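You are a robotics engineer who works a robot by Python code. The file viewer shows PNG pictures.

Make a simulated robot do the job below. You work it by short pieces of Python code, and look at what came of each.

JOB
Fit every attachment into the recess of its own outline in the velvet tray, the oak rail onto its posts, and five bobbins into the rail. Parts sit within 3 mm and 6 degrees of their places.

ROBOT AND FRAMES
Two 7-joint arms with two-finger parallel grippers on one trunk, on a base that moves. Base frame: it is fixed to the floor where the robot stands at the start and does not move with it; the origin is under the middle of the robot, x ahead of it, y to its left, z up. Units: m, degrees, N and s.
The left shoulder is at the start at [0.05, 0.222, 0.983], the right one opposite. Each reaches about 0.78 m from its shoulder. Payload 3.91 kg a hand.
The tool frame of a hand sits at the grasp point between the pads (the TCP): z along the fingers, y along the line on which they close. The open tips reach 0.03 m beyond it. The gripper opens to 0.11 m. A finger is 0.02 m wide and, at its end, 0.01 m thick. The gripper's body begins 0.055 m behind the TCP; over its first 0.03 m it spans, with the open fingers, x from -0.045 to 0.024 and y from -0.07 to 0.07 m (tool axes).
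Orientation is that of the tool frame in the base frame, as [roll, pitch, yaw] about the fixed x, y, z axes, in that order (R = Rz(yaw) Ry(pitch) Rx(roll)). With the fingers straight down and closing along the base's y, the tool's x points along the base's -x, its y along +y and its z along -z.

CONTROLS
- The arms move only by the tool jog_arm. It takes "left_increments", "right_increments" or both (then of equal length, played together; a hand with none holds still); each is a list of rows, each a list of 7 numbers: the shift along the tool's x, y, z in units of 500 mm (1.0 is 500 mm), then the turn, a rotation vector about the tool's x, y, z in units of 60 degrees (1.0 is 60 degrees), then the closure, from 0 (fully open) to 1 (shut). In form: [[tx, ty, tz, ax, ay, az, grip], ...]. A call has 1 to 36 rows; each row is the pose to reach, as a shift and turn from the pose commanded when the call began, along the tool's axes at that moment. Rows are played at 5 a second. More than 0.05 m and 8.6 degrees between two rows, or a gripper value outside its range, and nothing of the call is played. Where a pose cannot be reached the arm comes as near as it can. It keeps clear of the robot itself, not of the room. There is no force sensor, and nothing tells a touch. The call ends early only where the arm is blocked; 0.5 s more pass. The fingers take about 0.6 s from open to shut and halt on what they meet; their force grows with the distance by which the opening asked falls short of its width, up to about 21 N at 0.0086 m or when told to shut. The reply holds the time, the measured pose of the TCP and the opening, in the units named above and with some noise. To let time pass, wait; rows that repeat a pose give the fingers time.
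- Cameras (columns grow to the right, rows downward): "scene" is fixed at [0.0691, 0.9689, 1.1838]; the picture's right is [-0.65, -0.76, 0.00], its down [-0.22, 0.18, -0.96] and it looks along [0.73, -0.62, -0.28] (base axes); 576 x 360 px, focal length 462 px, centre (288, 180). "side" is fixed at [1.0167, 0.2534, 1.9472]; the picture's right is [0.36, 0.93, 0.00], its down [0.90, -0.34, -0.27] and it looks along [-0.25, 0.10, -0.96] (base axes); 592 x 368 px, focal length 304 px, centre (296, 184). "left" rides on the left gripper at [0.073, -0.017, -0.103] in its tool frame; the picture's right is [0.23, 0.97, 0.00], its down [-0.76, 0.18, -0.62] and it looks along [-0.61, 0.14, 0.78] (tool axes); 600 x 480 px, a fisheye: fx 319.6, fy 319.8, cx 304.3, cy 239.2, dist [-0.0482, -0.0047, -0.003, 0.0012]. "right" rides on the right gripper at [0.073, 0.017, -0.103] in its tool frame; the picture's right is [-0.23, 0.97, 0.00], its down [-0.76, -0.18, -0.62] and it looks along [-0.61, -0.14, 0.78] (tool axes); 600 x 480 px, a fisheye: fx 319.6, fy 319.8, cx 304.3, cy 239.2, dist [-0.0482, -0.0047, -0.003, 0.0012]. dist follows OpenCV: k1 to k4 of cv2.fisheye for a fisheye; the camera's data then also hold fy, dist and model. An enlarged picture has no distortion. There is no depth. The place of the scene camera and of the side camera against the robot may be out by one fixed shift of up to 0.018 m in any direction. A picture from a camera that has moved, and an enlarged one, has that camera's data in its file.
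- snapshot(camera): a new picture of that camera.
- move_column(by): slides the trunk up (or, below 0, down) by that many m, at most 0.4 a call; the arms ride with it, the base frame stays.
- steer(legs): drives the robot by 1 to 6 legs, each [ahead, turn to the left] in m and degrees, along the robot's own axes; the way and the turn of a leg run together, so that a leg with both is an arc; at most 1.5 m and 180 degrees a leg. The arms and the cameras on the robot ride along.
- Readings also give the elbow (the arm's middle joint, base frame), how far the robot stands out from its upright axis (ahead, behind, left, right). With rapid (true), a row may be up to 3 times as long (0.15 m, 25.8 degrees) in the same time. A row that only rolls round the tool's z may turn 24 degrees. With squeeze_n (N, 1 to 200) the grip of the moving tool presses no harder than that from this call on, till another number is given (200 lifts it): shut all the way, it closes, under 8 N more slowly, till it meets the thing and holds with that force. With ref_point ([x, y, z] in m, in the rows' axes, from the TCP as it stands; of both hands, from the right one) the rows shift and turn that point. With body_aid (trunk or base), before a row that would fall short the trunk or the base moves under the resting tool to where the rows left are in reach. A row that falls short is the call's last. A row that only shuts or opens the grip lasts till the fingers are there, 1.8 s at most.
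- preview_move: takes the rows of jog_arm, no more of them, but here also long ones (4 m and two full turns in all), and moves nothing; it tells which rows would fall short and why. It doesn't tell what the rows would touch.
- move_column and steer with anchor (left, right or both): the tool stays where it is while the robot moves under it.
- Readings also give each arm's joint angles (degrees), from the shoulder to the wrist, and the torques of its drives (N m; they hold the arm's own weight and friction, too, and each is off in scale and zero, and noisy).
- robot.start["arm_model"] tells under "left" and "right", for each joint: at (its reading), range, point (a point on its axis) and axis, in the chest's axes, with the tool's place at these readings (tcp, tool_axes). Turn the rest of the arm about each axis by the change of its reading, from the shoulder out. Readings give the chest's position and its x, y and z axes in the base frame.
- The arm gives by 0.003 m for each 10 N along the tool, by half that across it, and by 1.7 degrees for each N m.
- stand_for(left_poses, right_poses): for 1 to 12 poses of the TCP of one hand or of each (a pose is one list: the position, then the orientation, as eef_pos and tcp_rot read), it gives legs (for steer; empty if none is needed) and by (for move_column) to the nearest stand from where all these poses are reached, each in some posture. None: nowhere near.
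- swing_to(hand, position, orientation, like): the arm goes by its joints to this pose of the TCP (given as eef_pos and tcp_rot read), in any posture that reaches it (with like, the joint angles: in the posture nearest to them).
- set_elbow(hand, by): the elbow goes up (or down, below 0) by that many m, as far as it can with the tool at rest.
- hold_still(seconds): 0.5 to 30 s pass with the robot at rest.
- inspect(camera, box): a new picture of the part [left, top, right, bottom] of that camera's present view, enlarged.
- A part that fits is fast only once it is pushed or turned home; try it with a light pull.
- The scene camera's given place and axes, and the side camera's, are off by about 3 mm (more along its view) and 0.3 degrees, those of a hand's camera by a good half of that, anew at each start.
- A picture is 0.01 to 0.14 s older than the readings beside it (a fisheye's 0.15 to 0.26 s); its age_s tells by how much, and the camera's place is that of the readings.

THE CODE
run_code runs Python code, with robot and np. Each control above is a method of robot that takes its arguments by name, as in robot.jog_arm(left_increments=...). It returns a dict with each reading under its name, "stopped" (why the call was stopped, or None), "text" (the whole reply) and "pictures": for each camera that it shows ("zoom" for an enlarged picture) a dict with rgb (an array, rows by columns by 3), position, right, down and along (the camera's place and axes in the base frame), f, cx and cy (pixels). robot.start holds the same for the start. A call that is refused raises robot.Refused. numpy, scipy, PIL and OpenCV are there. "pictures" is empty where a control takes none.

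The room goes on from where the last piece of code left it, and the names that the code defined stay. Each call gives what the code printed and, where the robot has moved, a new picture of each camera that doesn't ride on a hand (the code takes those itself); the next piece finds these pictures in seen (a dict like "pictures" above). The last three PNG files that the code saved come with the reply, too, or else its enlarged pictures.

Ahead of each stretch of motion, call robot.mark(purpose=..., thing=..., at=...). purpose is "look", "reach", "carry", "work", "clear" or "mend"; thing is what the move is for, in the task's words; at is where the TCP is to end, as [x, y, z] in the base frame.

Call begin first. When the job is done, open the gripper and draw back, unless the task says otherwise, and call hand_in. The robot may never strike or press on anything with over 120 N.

Request:
begin()

```text
The code runs in /workdir/runs/start0.
time: 0.0
left_eef_pos: [0.2914, 0.4288, 1.0989]
left_tcp_rot: [180.0, 0.1, -180.0]
left_width: 0.1099
left_joint angles: [11.0, 125.6, 16.3, 90.3, 128.8, -113.8, 10.6]
left_joint torques: [3.78, 8.6, 4.59, -2.93, 0.12, 0.16, -0.03]
left_elbow: [0.0375, 0.4618, 1.1596]
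right_eef_pos: [0.4037, 0.0054, 1.1594]
right_tcp_rot: [-180.0, 0.0, -179.9]
right_width: 0.1101
right_joint angles: [141.7, -2.9, -104.1, 44.6, -40.8, 115.2, -127.7]
right_joint torques: [10.61, 4.26, 2.38, -5.17, 0.1, 0.0, -0.09]
right_elbow: [0.2365, -0.1877, 1.2112]
trunk travel left (down, up): [-0.225, 0.257]
robot x, y, heading: [-0.0008, 0.003, 0.2]
stands out: [0.451, 0.293, 0.527, 0.293]
chest position: [0.0013, 0.0006, 0.9828]
chest axes: [[1.0, 0.0, 0.0], [0.0, 1.0, 0.0], [0.0, 0.0, 1.0]]
at 0 s; pictures: scene, side
```

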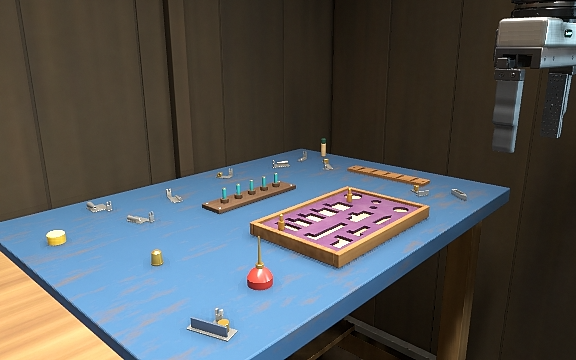

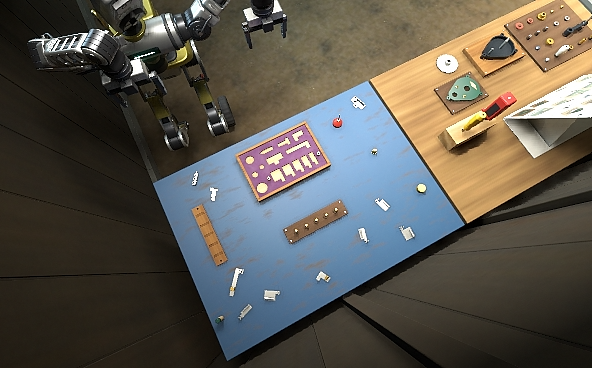

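```python
import numpy as np, cv2, json
from PIL import Image
print(robot.start.keys())
print(robot.start['arm_model'])
for k,v in robot.start['pictures'].items():
    print(k,{a:b for a,b in v.items() if a!='rgb'})
r=robot.inspect(camera='side',box=[150,70,470,368])
print(r['text'])
z=r['pictures']['zoom']; print({a:b for a,b in z.items() if a!='rgb'}, z['rgb'].shape)
```

```text
dict_keys(['stopped', 'text', 'time', 'left_eef_pos', 'left_tcp_rot', 'left_width', 'left_joint angles', 'left_joint torques', 'left_elbow', 'right_eef_pos', 'right_tcp_rot', 'right_width', 'right_joint angles', 'right_joint torques', 'right_elbow', 'trunk travel left (down, up)', 'robot x, y, heading', 'stands out', 'chest position', 'chest axes', 'pictures', 'arm_model'])
{'left': {'at': [10.96, 125.61, 16.34, 90.32, 128.8, -113.8, 10.55], 'range': [[-66.0, 170.0], [-23.0, 147.0], [-147.0, 147.0], [2.0, 144.0], [-164.0, 164.0], [-115.0, 115.0], [-172.0, 172.0]], 'point': [[0.05, 0.1578, 0.0], [0.05, 0.2222, 0.0], [0.0401, 0.2948, 0.051], [0.035, 0.4609, 0.1783], [0.1158, 0.4616, 0.227], [0.2919, 0.4287, 0.306], [0.2919, 0.4287, 0.251]], 'axis': [[0.0, -1.0, 0.0], [0.9818, 0.0, 0.1901], [0.1107, -0.813, -0.5717], [0.4244, 0.5588, -0.7124], [-0.8993, 0.1684, -0.4037], [-0.1836, -0.983, -0.0009], [-0.0004, -0.0009, 1.0]], 'slides': [False, False, False, False, False, False, False], 'tcp': [0.292, 0.4288, 0.116], 'tool_axes': [[-1.0, 0.0005, -0.0004], [0.0005, 1.0, 0.0009], [0.0004, 0.0009, -1.0]]}, 'right': {'at': [141.7, -2.88, -104.09, 44.58, -40.83, 115.16, -127.7], 'range': [[-66.0, 170.0], [-23.0, 147.0], [-147.0, 147.0], [2.0, 144.0], [-164.0, 164.0], [-115.0, 115.0], [-172.0, 172.0]], 'point': [[0.05, -0.1578, 0.0], [0.05, -0.2222, 0.0], [0.1053, -0.2177, 0.07], [0.2374, -0.1879, 0.2295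], [0.2948, -0.135, 0.2824], [0.4033, 0.0052, 0.3657], [0.4033, 0.0052, 0.3107]], 'axis': [[0.0, -1.0, 0.0], [0.7848, 0.0, -0.6197], [0.6189, 0.0503, 0.7838], [-0.7688, 0.2431, 0.5915], [0.5537, 0.7158, 0.4255], [-0.7909, 0.612, -0.0003], [0.0004, 0.0, -1.0]], 'slides': [False, False, False, False, False, False, False], 'tcp': [0.4034, 0.0052, 0.1757], 'tool_axes': [[-1.0, 0.0005, -0.0004], [0.0005, 1.0, 0.0], [0.0004, 0.0, -1.0]]}}
scene {'position': array([0.0691, 0.9689, 1.1838]), 'right': array([-0.6469, -0.7626,  0.    ]), 'down': array([-0.2167,  0.1839, -0.9588]), 'along': array([ 0.7311, -0.6202, -0.2842]), 'f': 461.5, 'cx': 288.0, 'cy': 180.0, 'age_s': 0.111}
right {'position': array([0.3308, 0.0211, 1.262 ]), 'right': array([2.274e-01, 9.738e-01, 5.000e-04]), 'down': array([ 0.7615, -0.1782,  0.6233]), 'along': array([ 0.6071, -0.1413, -0.782 ]), 'f': 319.6, 'cx': 304.3, 'cy': 239.2, 'fy': 319.8, 'dist': array([-0.0482, -0.0047, -0.003 ,  0.0012]), 'model': 'fisheye', 'age_s': 0.213}
left {'position': array([0.2199, 0.4123, 1.2019]), 'right': array([-0.2263,  0.9741,  0.    ]), 'down': array([0.7611, 0.1768, 0.624 ]), 'along': array([ 0.6078,  0.1412, -0.7814]), 'f': 319.6, 'cx': 304.3, 'cy': 239.2, 'fy': 319.8, 'dist': array([-0.0482, -0.0047, -0.003 ,  0.0012]), 'model': 'fisheye', 'age_s': 0.213}
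side {'position': array([1.0167, 0.2534, 1.9472]), 'right': array([0.358 , 0.9337, 0.    ]), 'down': array([ 0.8999, -0.345 , -0.2667]), 'along': array([-0.249 ,  0.0955, -0.9638]), 'f': 303.8, 'cx': 296.0, 'cy': 184.0, 'age_s': 0.103}
1.24 times; it has an f, cx and cy of its own
{'position': array([1.0167, 0.2534, 1.9472]), 'right': array([0.358 , 0.9337, 0.    ]), 'down': array([ 0.8999, -0.345 , -0.2667]), 'along': array([-0.249 ,  0.0955, -0.9638]), 'f': 375.2, 'cx': 278.7, 'cy': 140.8, 'age_s': 0.103} (368, 592, 3)
at 0 s; pictures: 002_zoom.png
```

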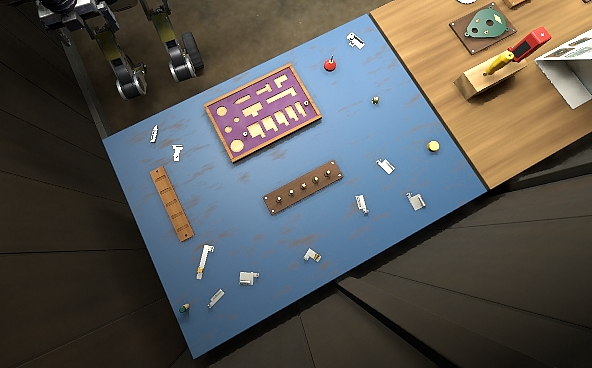

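```python
Z={}
def zoom(cam,box,name=None,scale=2):
    r=robot.inspect(camera=cam,box=box)
    z=r['pictures']['zoom']
    if name:
        Z[name]=z
        im=Image.fromarray(z['rgb']); im=im.resize((int(im.width*scale),int(im.height*scale)),Image.LANCZOS); im.save(name+'.png')
    return z
zoom('side',[228,120,340,205],'tray_side')
zoom('scene',[240,170,440,280],'tray_scene')
zoom('side',[175,160,275,270],'rail_side')
```

```text
at 0 s; pictures: tray_side.png, tray_scene.png, rail_side.png
```

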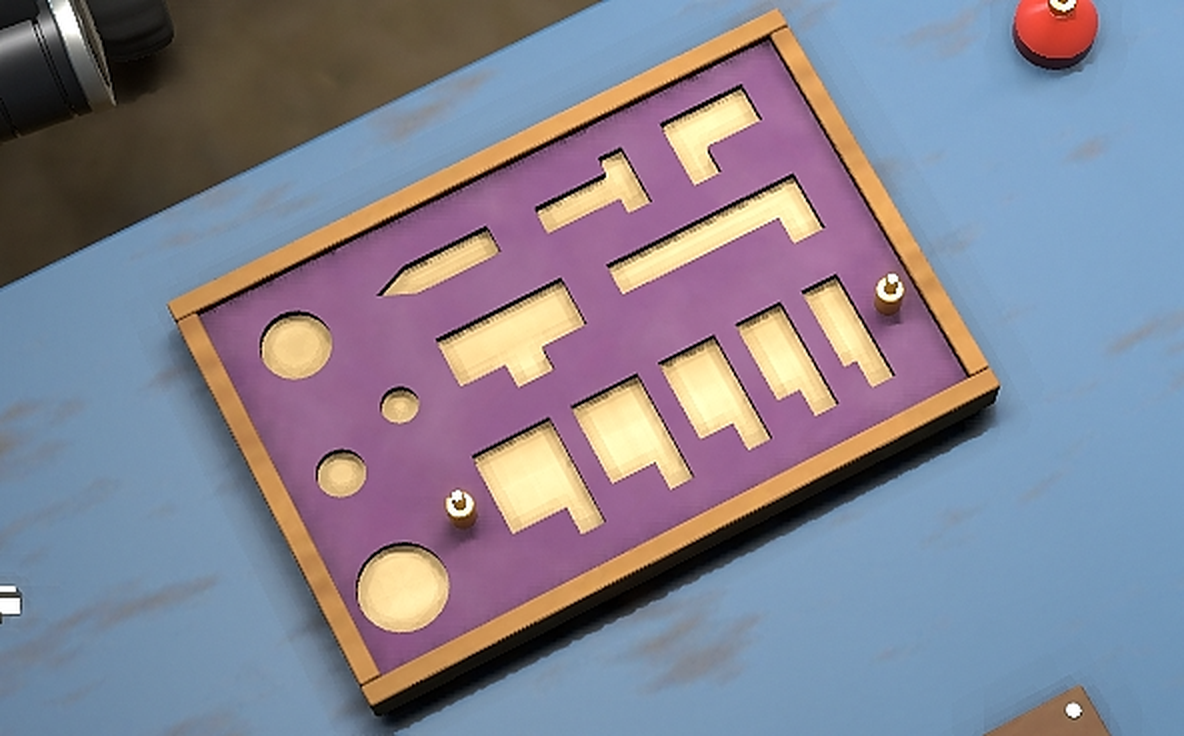

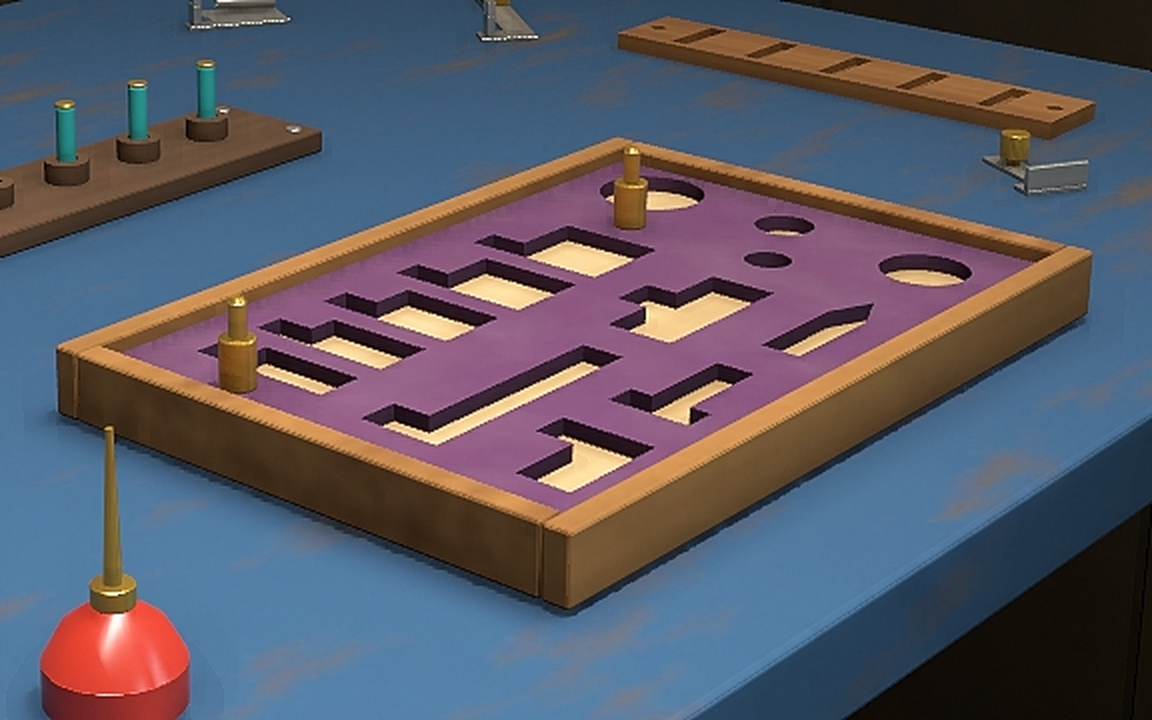

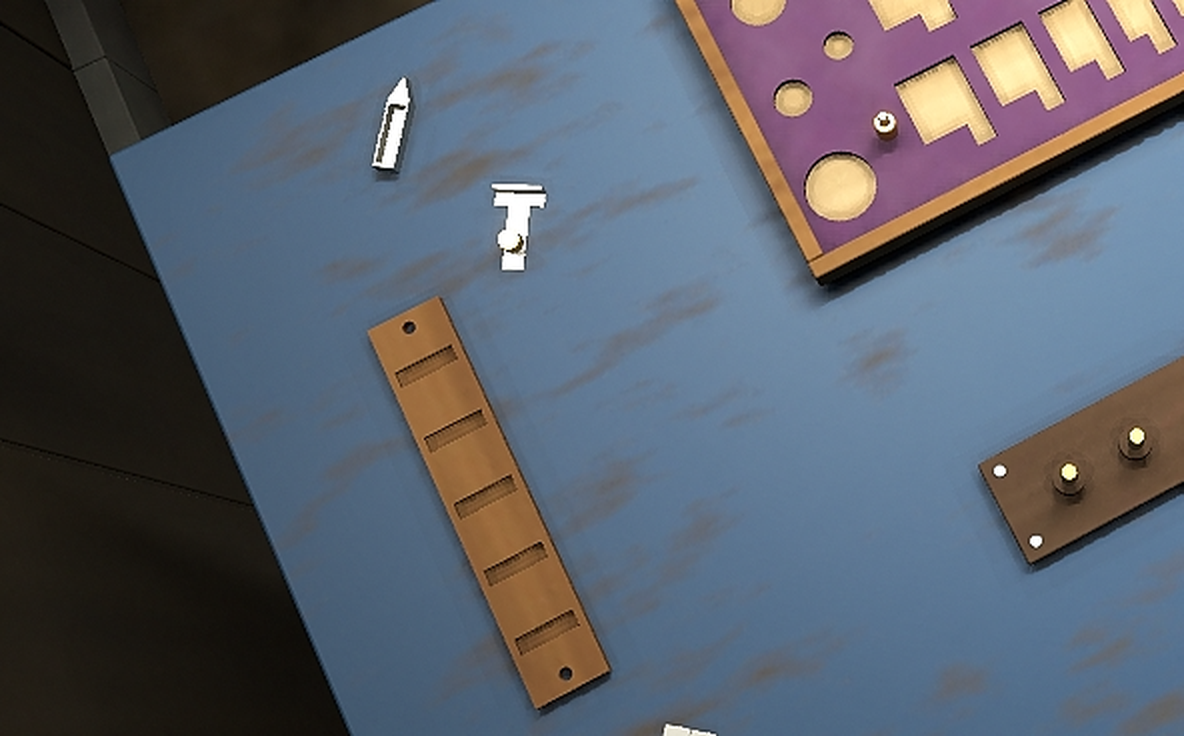

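```python
zoom('side',[205,255,345,342],'a_side')
zoom('side',[335,165,440,250],'b_side')
zoom('side',[310,85,420,165],'c_side')
```

```text
at 0 s; pictures: a_side.png, b_side.png, c_side.png
```

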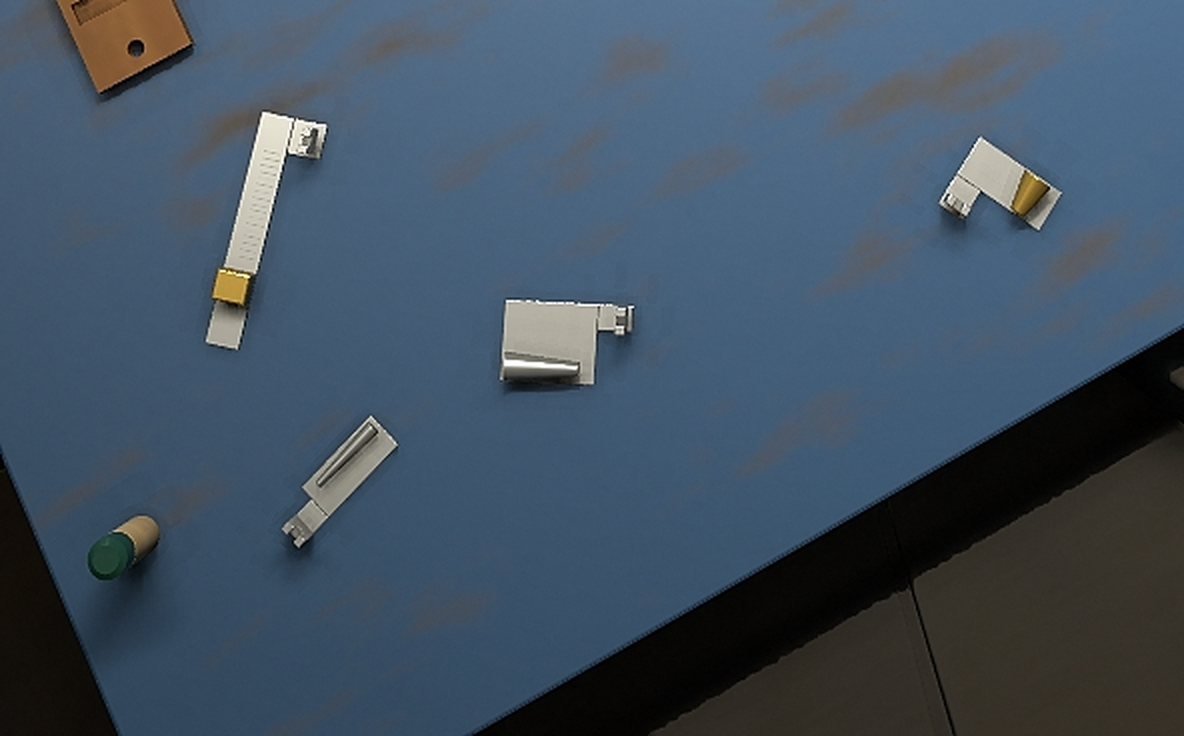

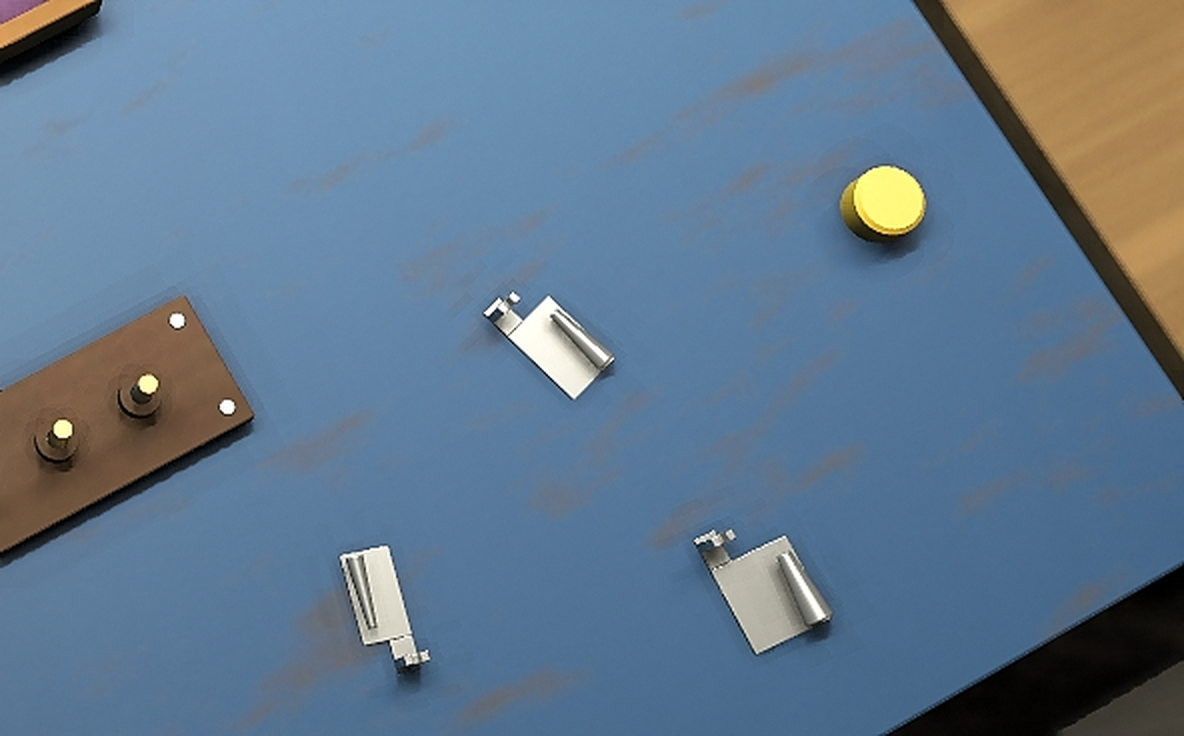

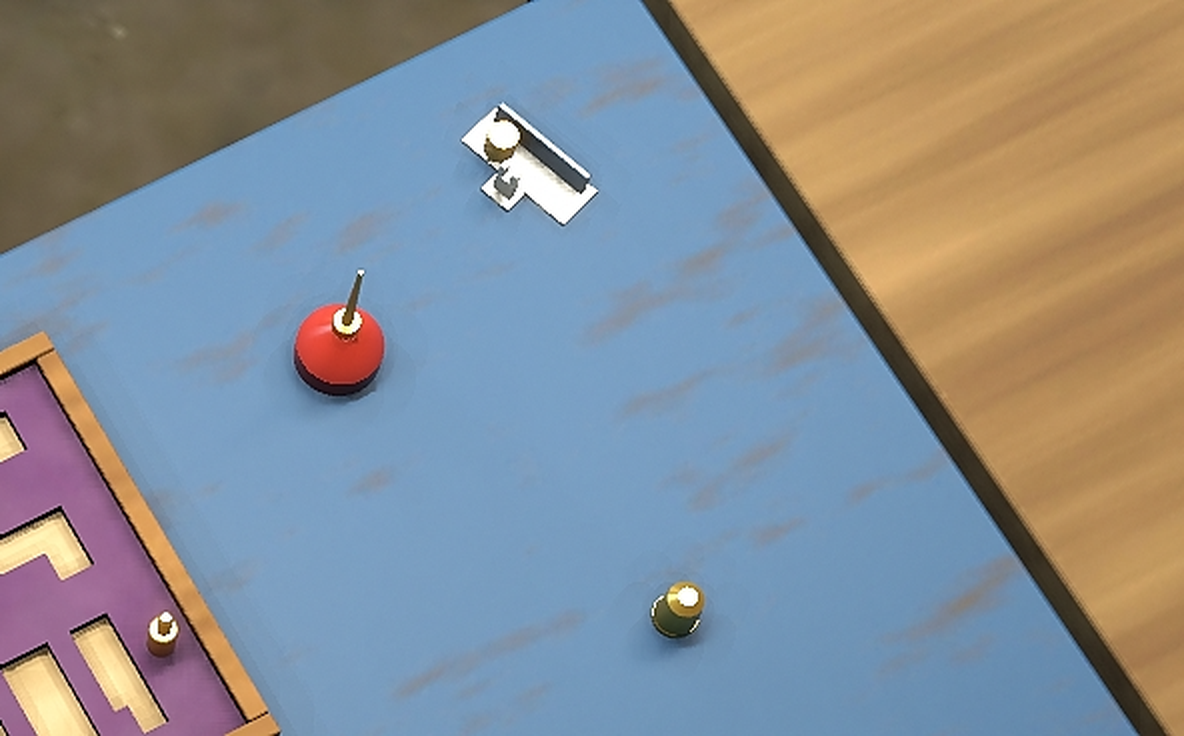

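```python
zoom('scene',[40,175,200,275],'a_scene')
zoom('scene',[195,130,345,224],'b_scene')
zoom('scene',[170,230,330,350],'c_scene')
```

```text
at 0 s; pictures: a_scene.png, b_scene.png, c_scene.png
```

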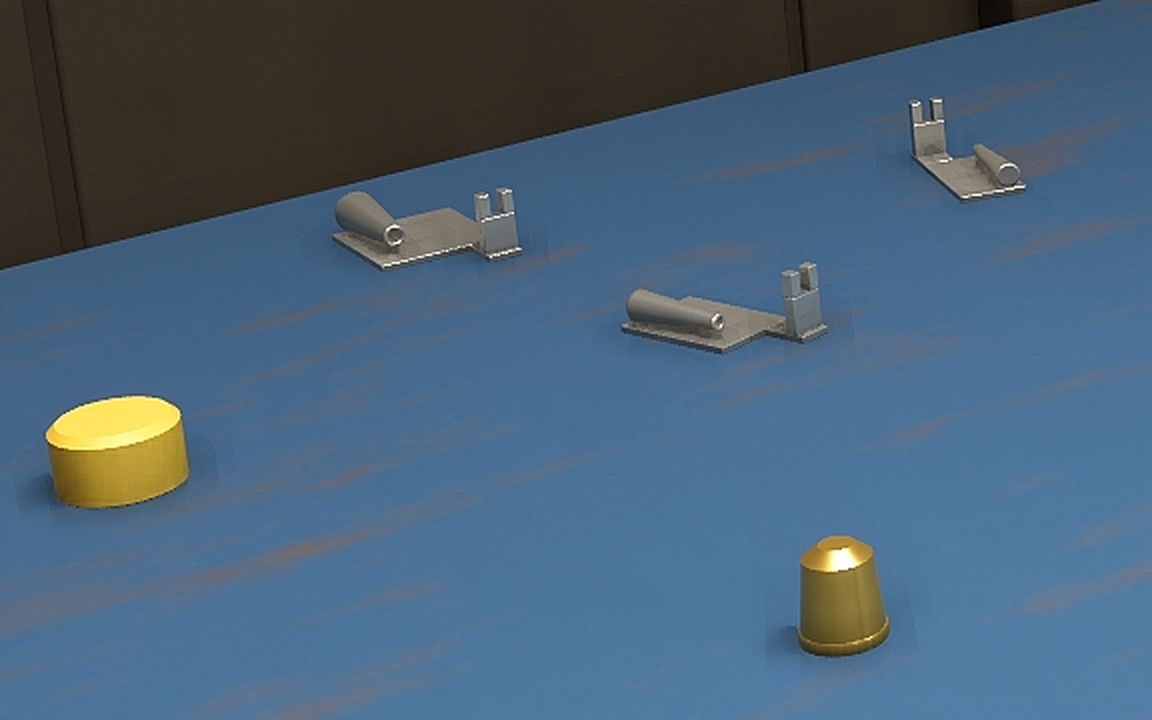

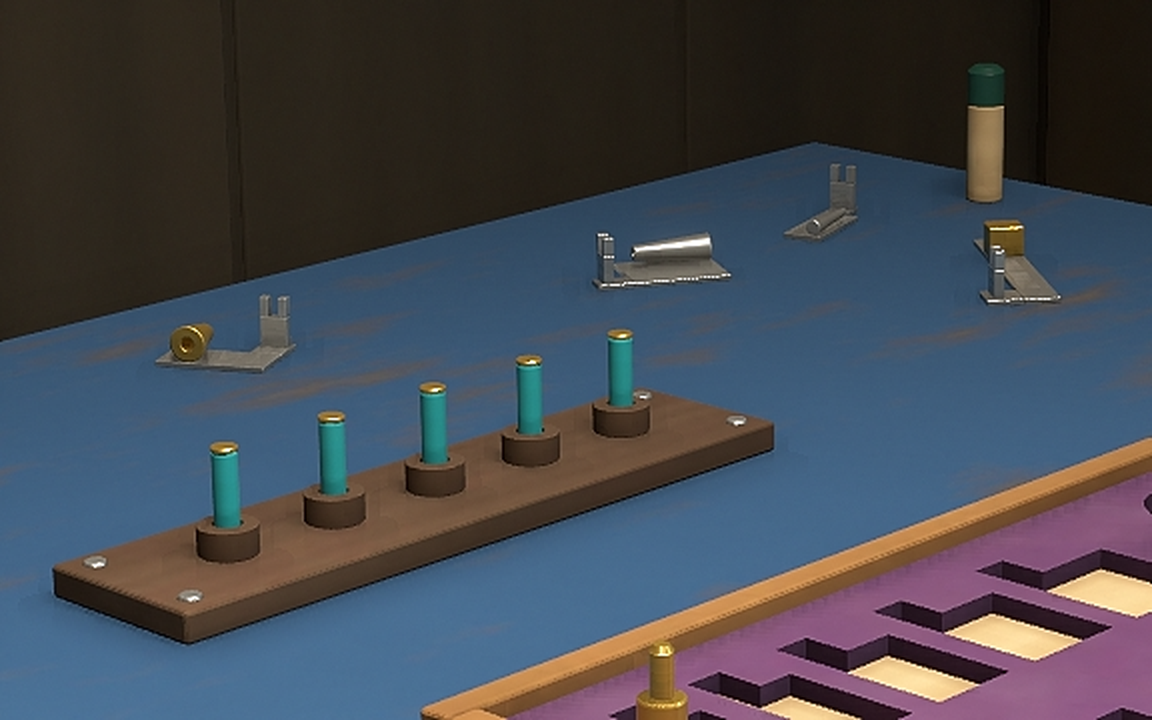

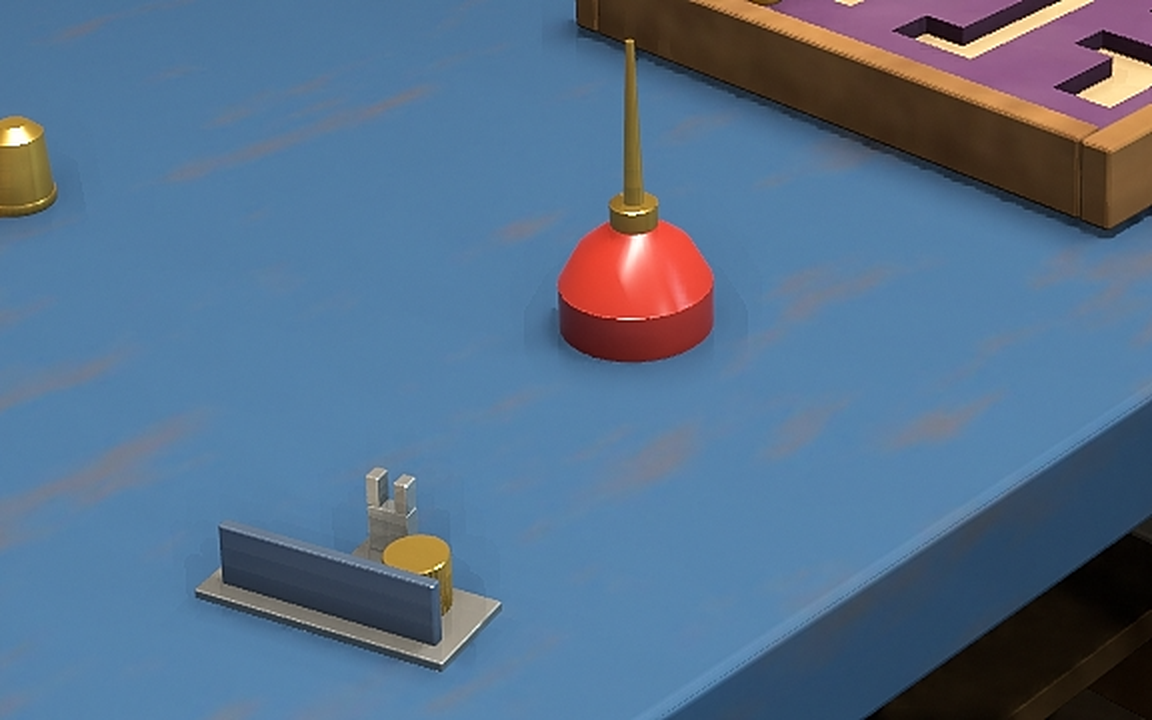

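```python
def snap(cam,name=None,scale=2):
    r=robot.snapshot(camera=cam)
    z=r['pictures'][cam]
    if name:
        Z[name]=z
        im=Image.fromarray(z['rgb']); im=im.resize((int(im.width*scale),int(im.height*scale)),Image.LANCZOS); im.save(name+'.png')
    return z
snap('left','L0');snap('right','R0')
zoom('scene',[385,160,485,222],'d_scene')
```

```text
at 0 s; pictures: L0.png, R0.png, d_scene.png
```

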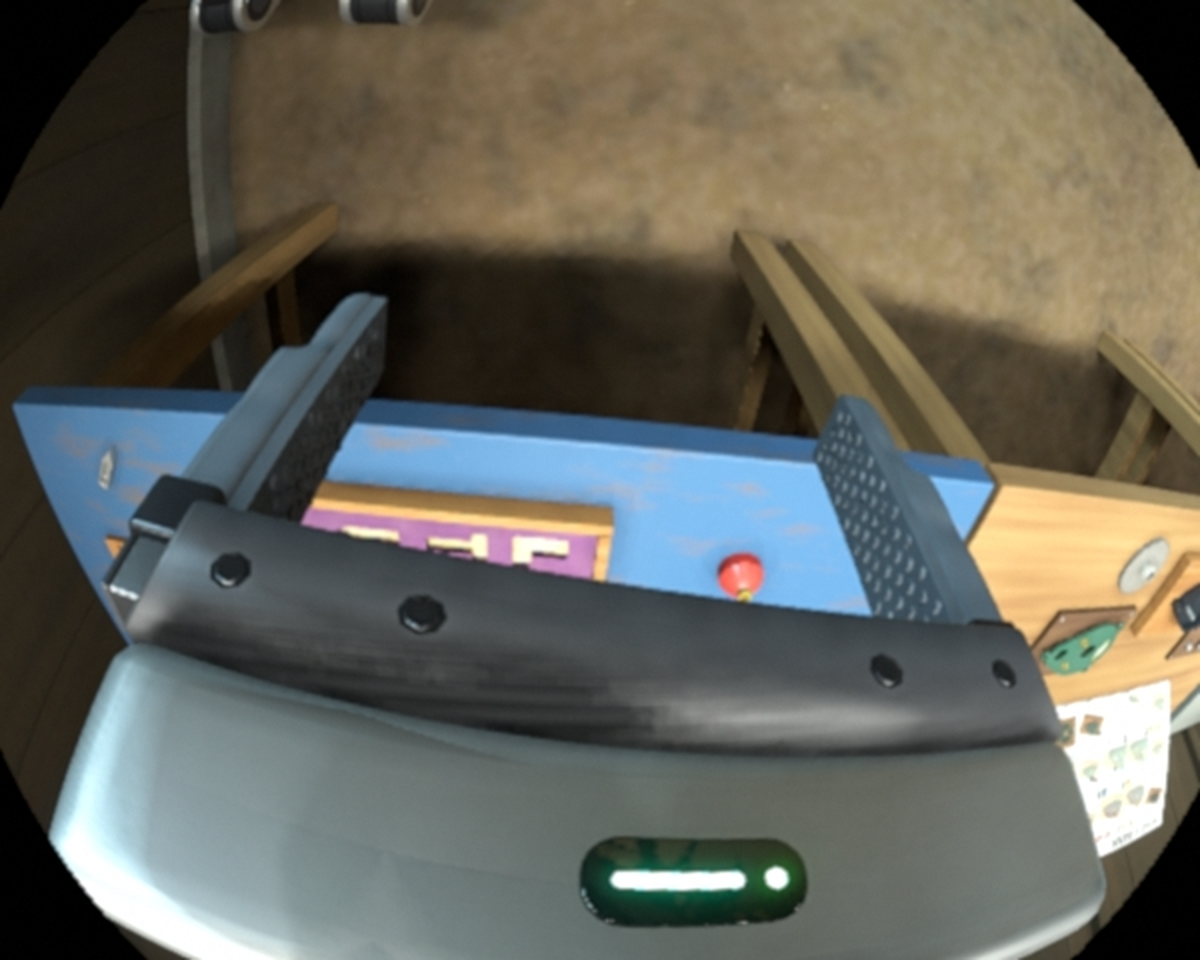

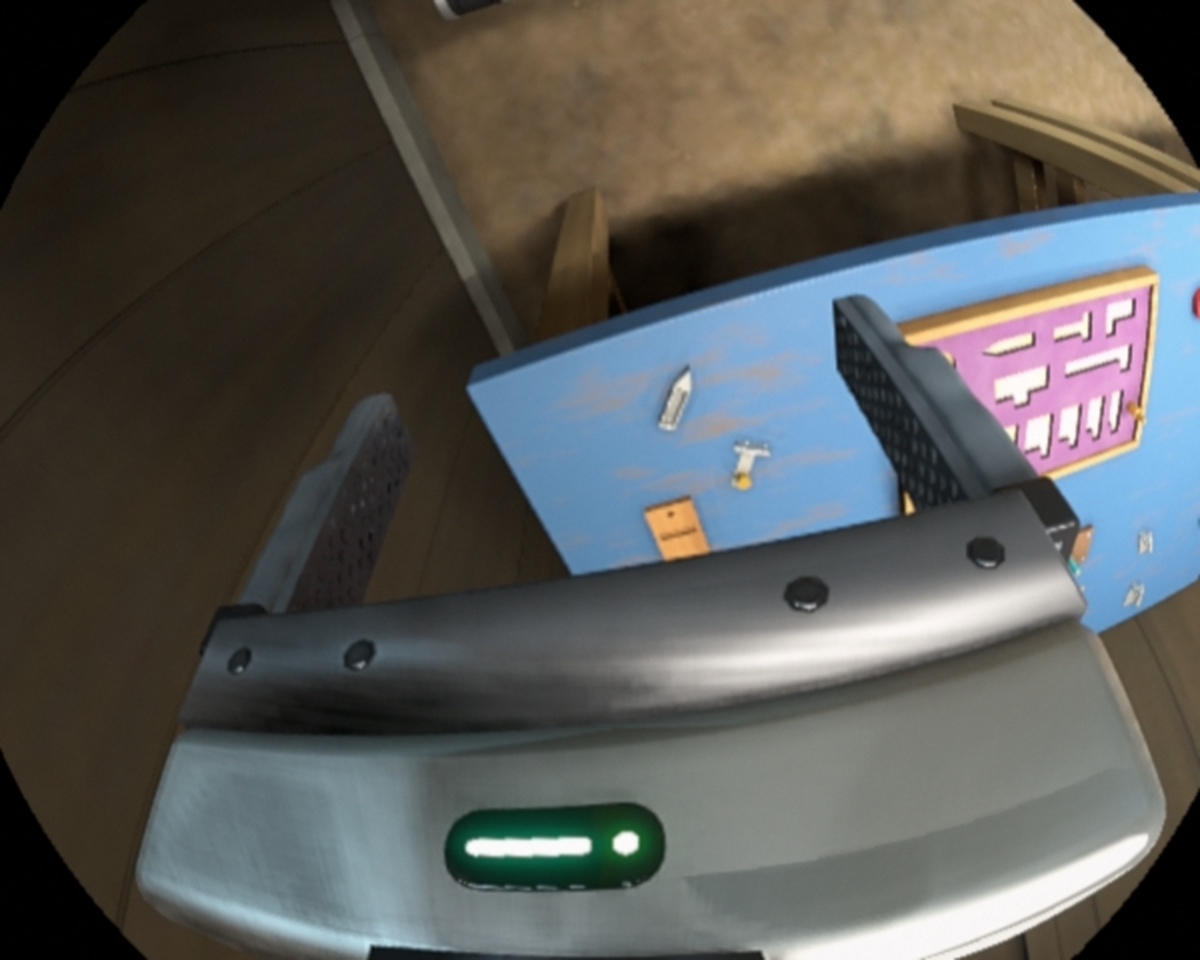

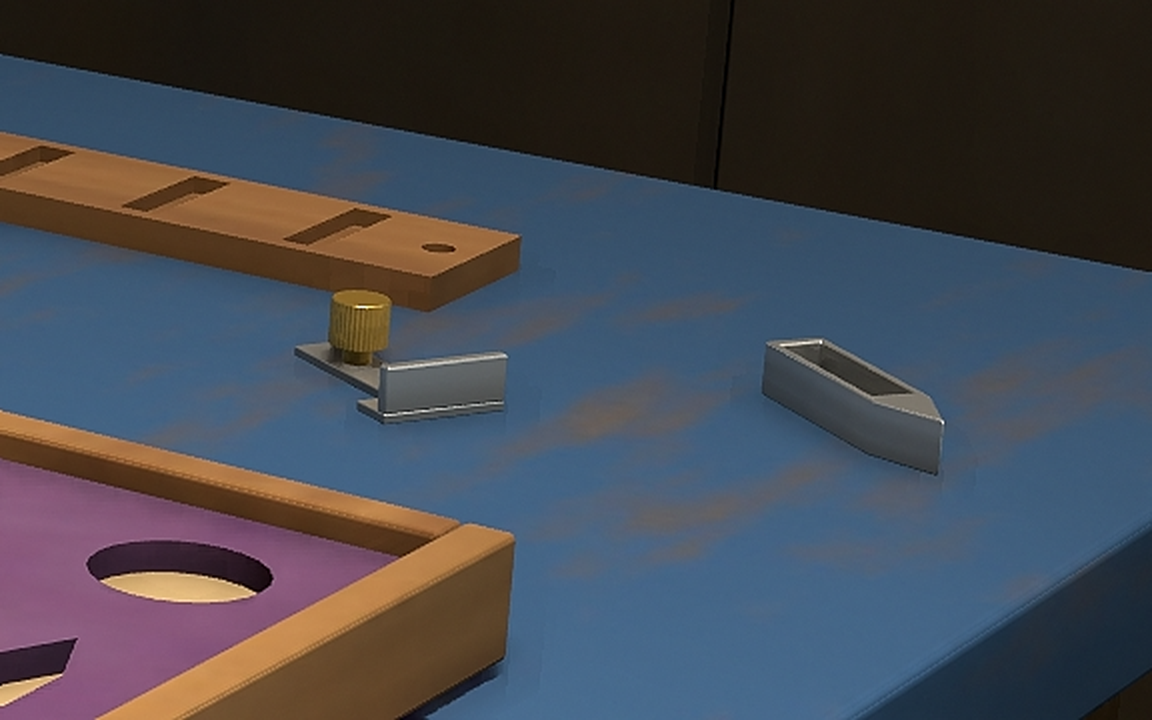

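```python
from scipy.spatial.transform import Rotation as Rot
from scipy.optimize import least_squares
np.set_printoptions(precision=4,suppress=True,linewidth=160)
def camR(c):
    M=np.array([c['right'],c['down'],c['along']],float).T
    u,s,vt=np.linalg.svd(M); return u@vt
def proj(c,P):
    P=np.atleast_2d(np.array(P,float))
    q=(P-c['position'])@camR(c)
    if c.get('model')=='fisheye':
        r=np.hypot(q[:,0],q[:,1]); th=np.arctan2(r,q[:,2]); k=c['dist']
        td=th*(1+k[0]*th**2+k[1]*th**4+k[2]*th**6+k[3]*th**8)
        s=td/np.maximum(r,1e-12)
        return np.stack([c['cx']+c['f']*q[:,0]*s,c['cy']+c['fy']*q[:,1]*s],1)
    return np.stack([c['cx']+c['f']*q[:,0]/q[:,2],c['cy']+c.get('fy',c['f'])*q[:,1]/q[:,2]],1)
def ray(c,uv):
    uv=np.atleast_2d(np.array(uv,float))
    x=(uv[:,0]-c['cx'])/c['f']; y=(uv[:,1]-c['cy'])/c.get('fy',c['f'])
    if c.get('model')=='fisheye':
        td=np.hypot(x,y); th=td.copy(); k=c['dist']
        for _ in range(12):
            f=th*(1+k[0]*th**2+k[1]*th**4+k[2]*th**6+k[3]*th**8)-td
            df=1+3*k[0]*th**2+5*k[1]*th**4+7*k[2]*th**6+9*k[3]*th**8
            th-=f/df
        s=np.sin(th)/np.maximum(td,1e-12)
        d=np.stack([x*s,y*s,np.cos(th)],1)
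    else:
        d=np.stack([x,y,np.ones_like(x)],1); d/=np.linalg.norm(d,axis=1)[:,None]
    return d@camR(c).T
def onz(c,uv,z):
    d=ray(c,uv); t=(z-c['position'][2])/d[:,2]
    return c['position']+d*t[:,None]
def tri(obs):
    A=np.zeros((3,3));b=np.zeros(3);L=[]
    for c,uv in obs:
        d=ray(c,uv)[0]; M=np.eye(3)-np.outer(d,d); A+=M; b+=M@c['position']; L.append((M,c['position']))
    p=np.linalg.solve(A,b)
    return p,[round(float(np.linalg.norm(M@(p-o)))*1000,1) for M,o in L]
h=lambda u,v:(u/2,v/2)
S=Z['tray_side'];C=Z['tray_scene']
pts={'post_L':((892,279),(238,299)),'post_R':((459,495),(632,150)),
 'c_nearL':((779,10),(569,533)),'c_nearR':((167,303),(1091,251)),'c_farL':((999,386),(57,346)),'c_farR':((372,707),(618,138)),
 'shuttle_tip':((378,295),(873,304)),'circ1':((296,345),(925,270)),'circ2':((400,405),(768,260)),'circ3':((341,473),(785,226)),'circ4':((403,587),(652,193))}
for k,(a,b) in pts.items():
    print(k,*tri([(S,h(*a)),(C,h(*b))]))
print('L0-R0 tray corner',tri([(Z['L0'],h(613,510)),(Z['R0'],h(1157,272))]))
print('table corner',tri([(Z['L0'],h(14,404)),(Z['R0'],h(468,385))]), tri([(Z['rail_side'],h(111,156)),(seen['scene'] if 'seen' in globals() and 'scene' in seen else robot.start['pictures']['scene'],(510,187))]))
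```

```text
post_L [0.6609 0.4809 0.8929] [1.1, 1.1]
post_R [0.6857 0.2753 0.893 ] [1.2, 1.2]
c_nearL [0.5146 0.4868 0.8697] [0.8, 0.8]
c_nearR [0.5509 0.1861 0.8705] [1.3, 1.3]
c_farL [0.7151 0.5109 0.8685] [1.2, 1.2]
c_farR [0.7519 0.2103 0.8686] [0.7, 0.7]
shuttle_tip [0.5775 0.2732 0.8644] [1.0, 1.0]
circ1 [0.5867 0.2322 0.8643] [1.0, 1.0]
circ2 [0.629  0.2655 0.8641] [1.1, 1.1]
circ3 [0.649  0.2316 0.8638] [1.1, 1.1]
circ4 [0.7064 0.2398 0.8636] [1.1, 1.1]
L0-R0 tray corner (array([0.5223, 0.4863, 0.8551]), [3.8, 3.8])
table corner (array([ 0.5455, -0.141 ,  0.8376]), [0.8, 0.8]) (array([ 0.5378, -0.138 ,  0.8477]), [0.1, 0.1])
at 0 s; pictures: none, as the robot has not moved
```

```python
def ortho(c,x0,x1,y0,y1,z,res=0.0005):
    # image up = +x, left = +y
    xs=np.arange(x1,x0,-res); ys=np.arange(y1,y0,-res)
    X,Y=np.meshgrid(xs,ys,indexing='ij')
    P=np.stack([X.ravel(),Y.ravel(),np.full(X.size,z)],1)
    uv=proj(c,P).astype(np.float32)-0.5
    im=cv2.remap(c['rgb'],uv[:,0].reshape(X.shape),uv[:,1].reshape(X.shape),cv2.INTER_CUBIC)
    return im
def grid(im,x0,x1,y0,y1,res,step=0.1):
    im=im.copy()
    for x in np.arange(np.ceil(x0/step)*step,x1,step):
        v=int(round((x1-x)/res)); cv2.line(im,(0,v),(im.shape[1],v),(255,255,0),1); cv2.putText(im,'%.2f'%x,(2,v-2),0,0.45,(255,255,255),1)
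    for y in np.arange(np.ceil(y0/step)*step,y1,step):
        u=int(round((y1-y)/res)); cv2.line(im,(u,0),(u,im.shape[0]),(255,255,0),1); cv2.putText(im,'%.2f'%y,(u+2,12),0,0.45,(255,255,255),1)
    return im
z=zoom('side',[100,0,480,368])
b=(-0.3,1.35,-0.45,1.05)
Image.fromarray(grid(ortho(z,*b,0.845,0.0014),*b,0.0014)).save('map.png')
zoom('side',[20,0,300,180],'robot_side')
```

```text
at 0 s; pictures: map.png, robot_side.png
```

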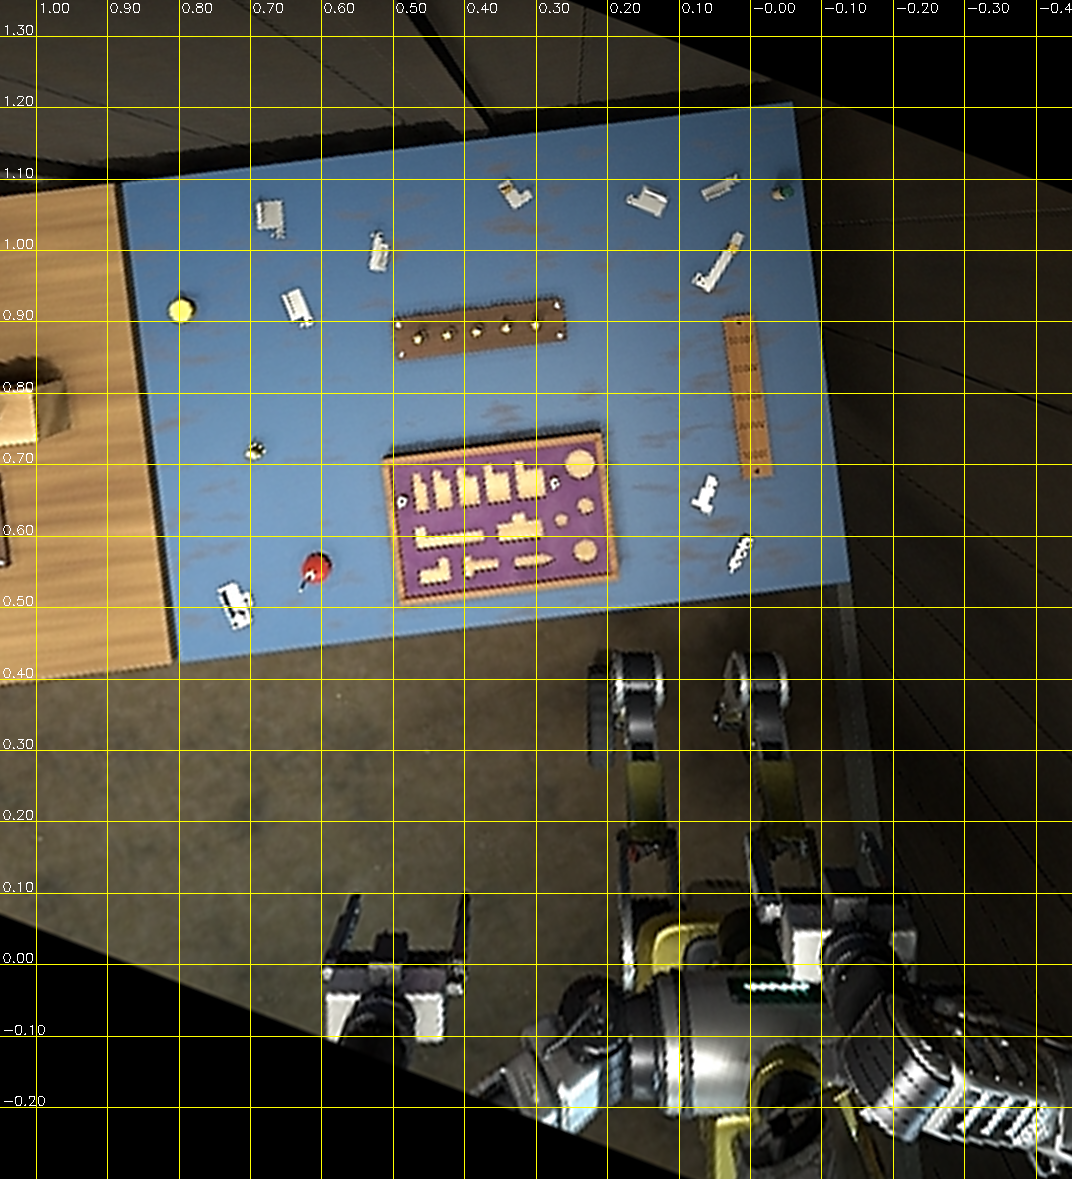

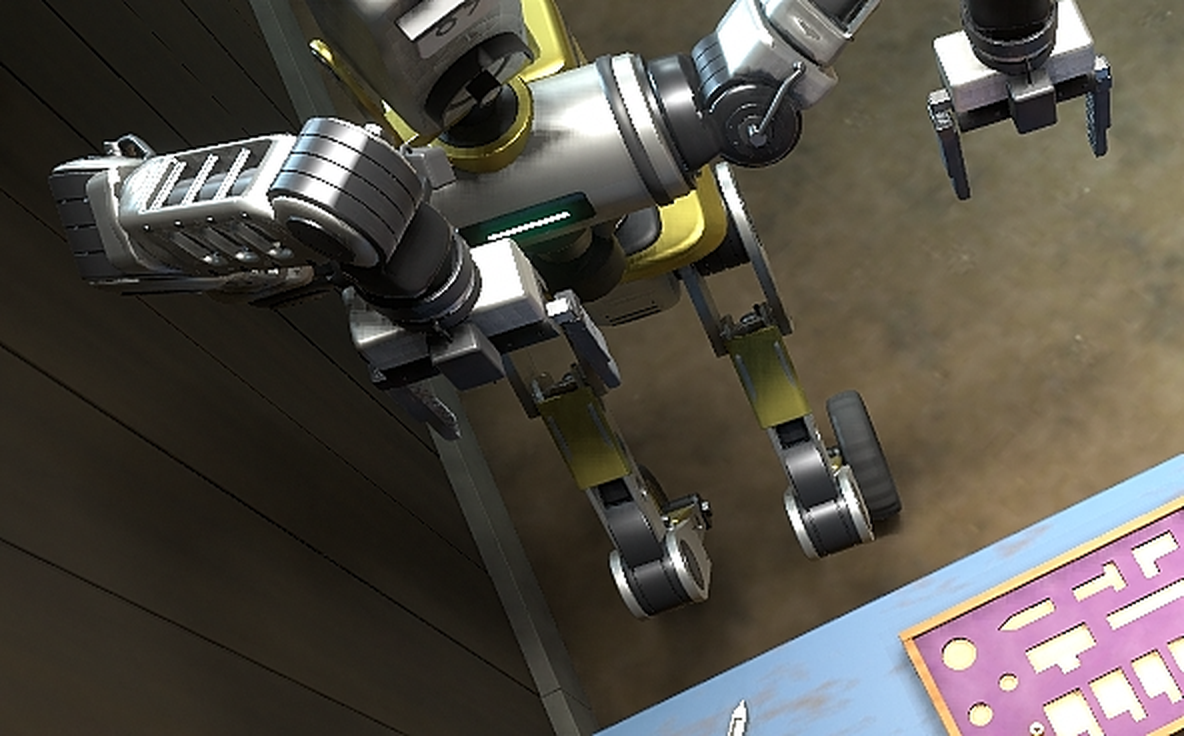

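```python
zoom('scene',[300,180,576,360],'under_scene')
zoom('left',[60,0,300,180],'L_legs')
zoom('right',[100,0,400,230],'R_legs')
for nm,p in dict(binder=[1.08,0.33,0.87],hem5=[1.05,0.67,0.87],hem1=[1.09,0.04,0.87],case=[1.08,-0.04,0.89],tray=[0.62,0.35,0.89]).items():
  for pit in [0,-20,-35,-50]:
    # tilt: fingers lean forward
    R=Rot.from_euler('z',6.8,degrees=True)*Rot.from_euler('y',pit,degrees=True)*Rot.from_euler('xyz',[180,0,180],degrees=True)
    e=list(R.as_euler('xyz',degrees=True))
    for hand in ['left','right']:
        try:
            r=robot.stand_for(**{hand+'_poses':[p+e]})
            print(nm,pit,hand,r['text'].replace('\n',' | ')[:200])
        except Exception as ex: print(nm,pit,hand,'ERR',ex)
```

```text
binder 0 left legs: None | by: None
binder 0 right legs: None | by: None
binder -20 left legs: [[0.0, 36.9], [0.375, 0.0], [0.0, -96.9]] | by: 0.0
binder -20 right legs: [[0.0, 36.9], [0.375, 0.0], [0.0, 53.1]] | by: 0.0
binder -35 left legs: [[0.0, 26.6], [0.3354, 0.0], [0.0, -86.6]] | by: 0.0
binder -35 right legs: [[0.0, 26.6], [0.3354, 0.0], [0.0, 63.4]] | by: 0.0
binder -50 left legs: [[0.0, 26.6], [0.3354, 0.0], [0.0, -56.6]] | by: 0.0
binder -50 right legs: [[0.0, 26.6], [0.3354, 0.0], [0.0, 33.4]] | by: 0.0
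hem5 0 left legs: None | by: None
hem5 0 right legs: None | by: None
hem5 -20 left legs: [[0.0, 66.8], [0.5712, 0.0], [0.0, -126.8]] | by: 0.0
hem5 -20 right legs: [[0.0, 51.3], [0.4802, 0.0], [0.0, 38.7]] | by: -0.1
hem5 -35 left legs: [[0.0, 45.0], [0.4243, 0.0], [0.0, -75.0]] | by: 0.0
hem5 -35 right legs: [[0.0, 51.3], [0.4802, 0.0], [0.0, 38.7]] | by: -0.1
hem5 -50 left legs: [[0.0, 45.0], [0.4243, 0.0], [0.0, -75.0]] | by: 0.0
hem5 -50 right legs: [[0.0, 51.3], [0.4802, 0.0], [0.0, 38.7]] | by: -0.1
hem1 0 left legs: None | by: None
hem1 0 right legs: None | by: None
hem1 -20 left legs: [[0.0, 14.0], [0.3092, 0.0], [0.0, -74.0]] | by: 0.0
hem1 -20 right legs: [[0.0, 14.0], [0.3092, 0.0], [0.0, 46.0]] | by: 0.0
hem1 -35 left legs: [[0.0, 14.0], [0.3092, 0.0], [0.0, -74.0]] | by: 0.0
hem1 -35 right legs: [[0.0, 14.0], [0.3092, 0.0], [0.0, 46.0]] | by: 0.0
hem1 -50 left legs: [[0.0, 14.0], [0.3092, 0.0], [0.0, -74.0]] | by: 0.0
hem1 -50 right legs: [[0.0, 14.0], [0.3092, 0.0], [0.0, 46.0]] | by: 0.0
case 0 left legs: [[0.0, -37.6], [1.2301, 0.0], [0.0, 37.6]] | by: 0.1
case 0 right legs: None | by: None
case -20 left legs: [[0.0, 14.0], [0.3092, 0.0], [0.0, -104.0]] | by: 0.1
case -20 right legs: [[0.0, 14.0], [0.3092, 0.0], [0.0, 46.0]] | by: 0.1
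case -35 left legs: [[0.0, 14.0], [0.3092, 0.0], [0.0, -104.0]] | by: 0.0
case -35 right legs: [[0.0, 14.0], [0.3092, 0.0], [0.0, 46.0]] | by: 0.0
case -50 left legs: [[0.0, 14.0], [0.3092, 0.0], [0.0, -74.0]] | by: 0.0
case -50 right legs: [[0.0, 14.0], [0.3092, 0.0], [0.0, 16.0]] | by: 0.0
tray 0 left legs: [[0.15, 0.0]] | by: 0.0
tray 0 right legs: [[0.0, 53.1], [0.375, 0.0], [0.0, -53.1]] | by: 0.0
tray -20 left legs: [[0.075, 0.0]] | by: 0.0
tray -20 right legs: [[0.0, 45.0], [0.3182, 0.0], [0.0, -45.0]] | by: 0.0
tray -35 left legs: [[0.075, 0.0]] | by: 0.0
tray -35 right legs: [[0.0, 56.3], [0.2704, 0.0], [0.0, -56.3]] | by: 0.0
tray -50 left legs: [] | by: 0.0
tray -50 right legs: [[0.0, 33.7], [0.2704, 0.0], [0.0, -33.7]] | by: 0.0
at 0 s; pictures: scene, side, under_scene.png, L_legs.png, R_legs.png
```

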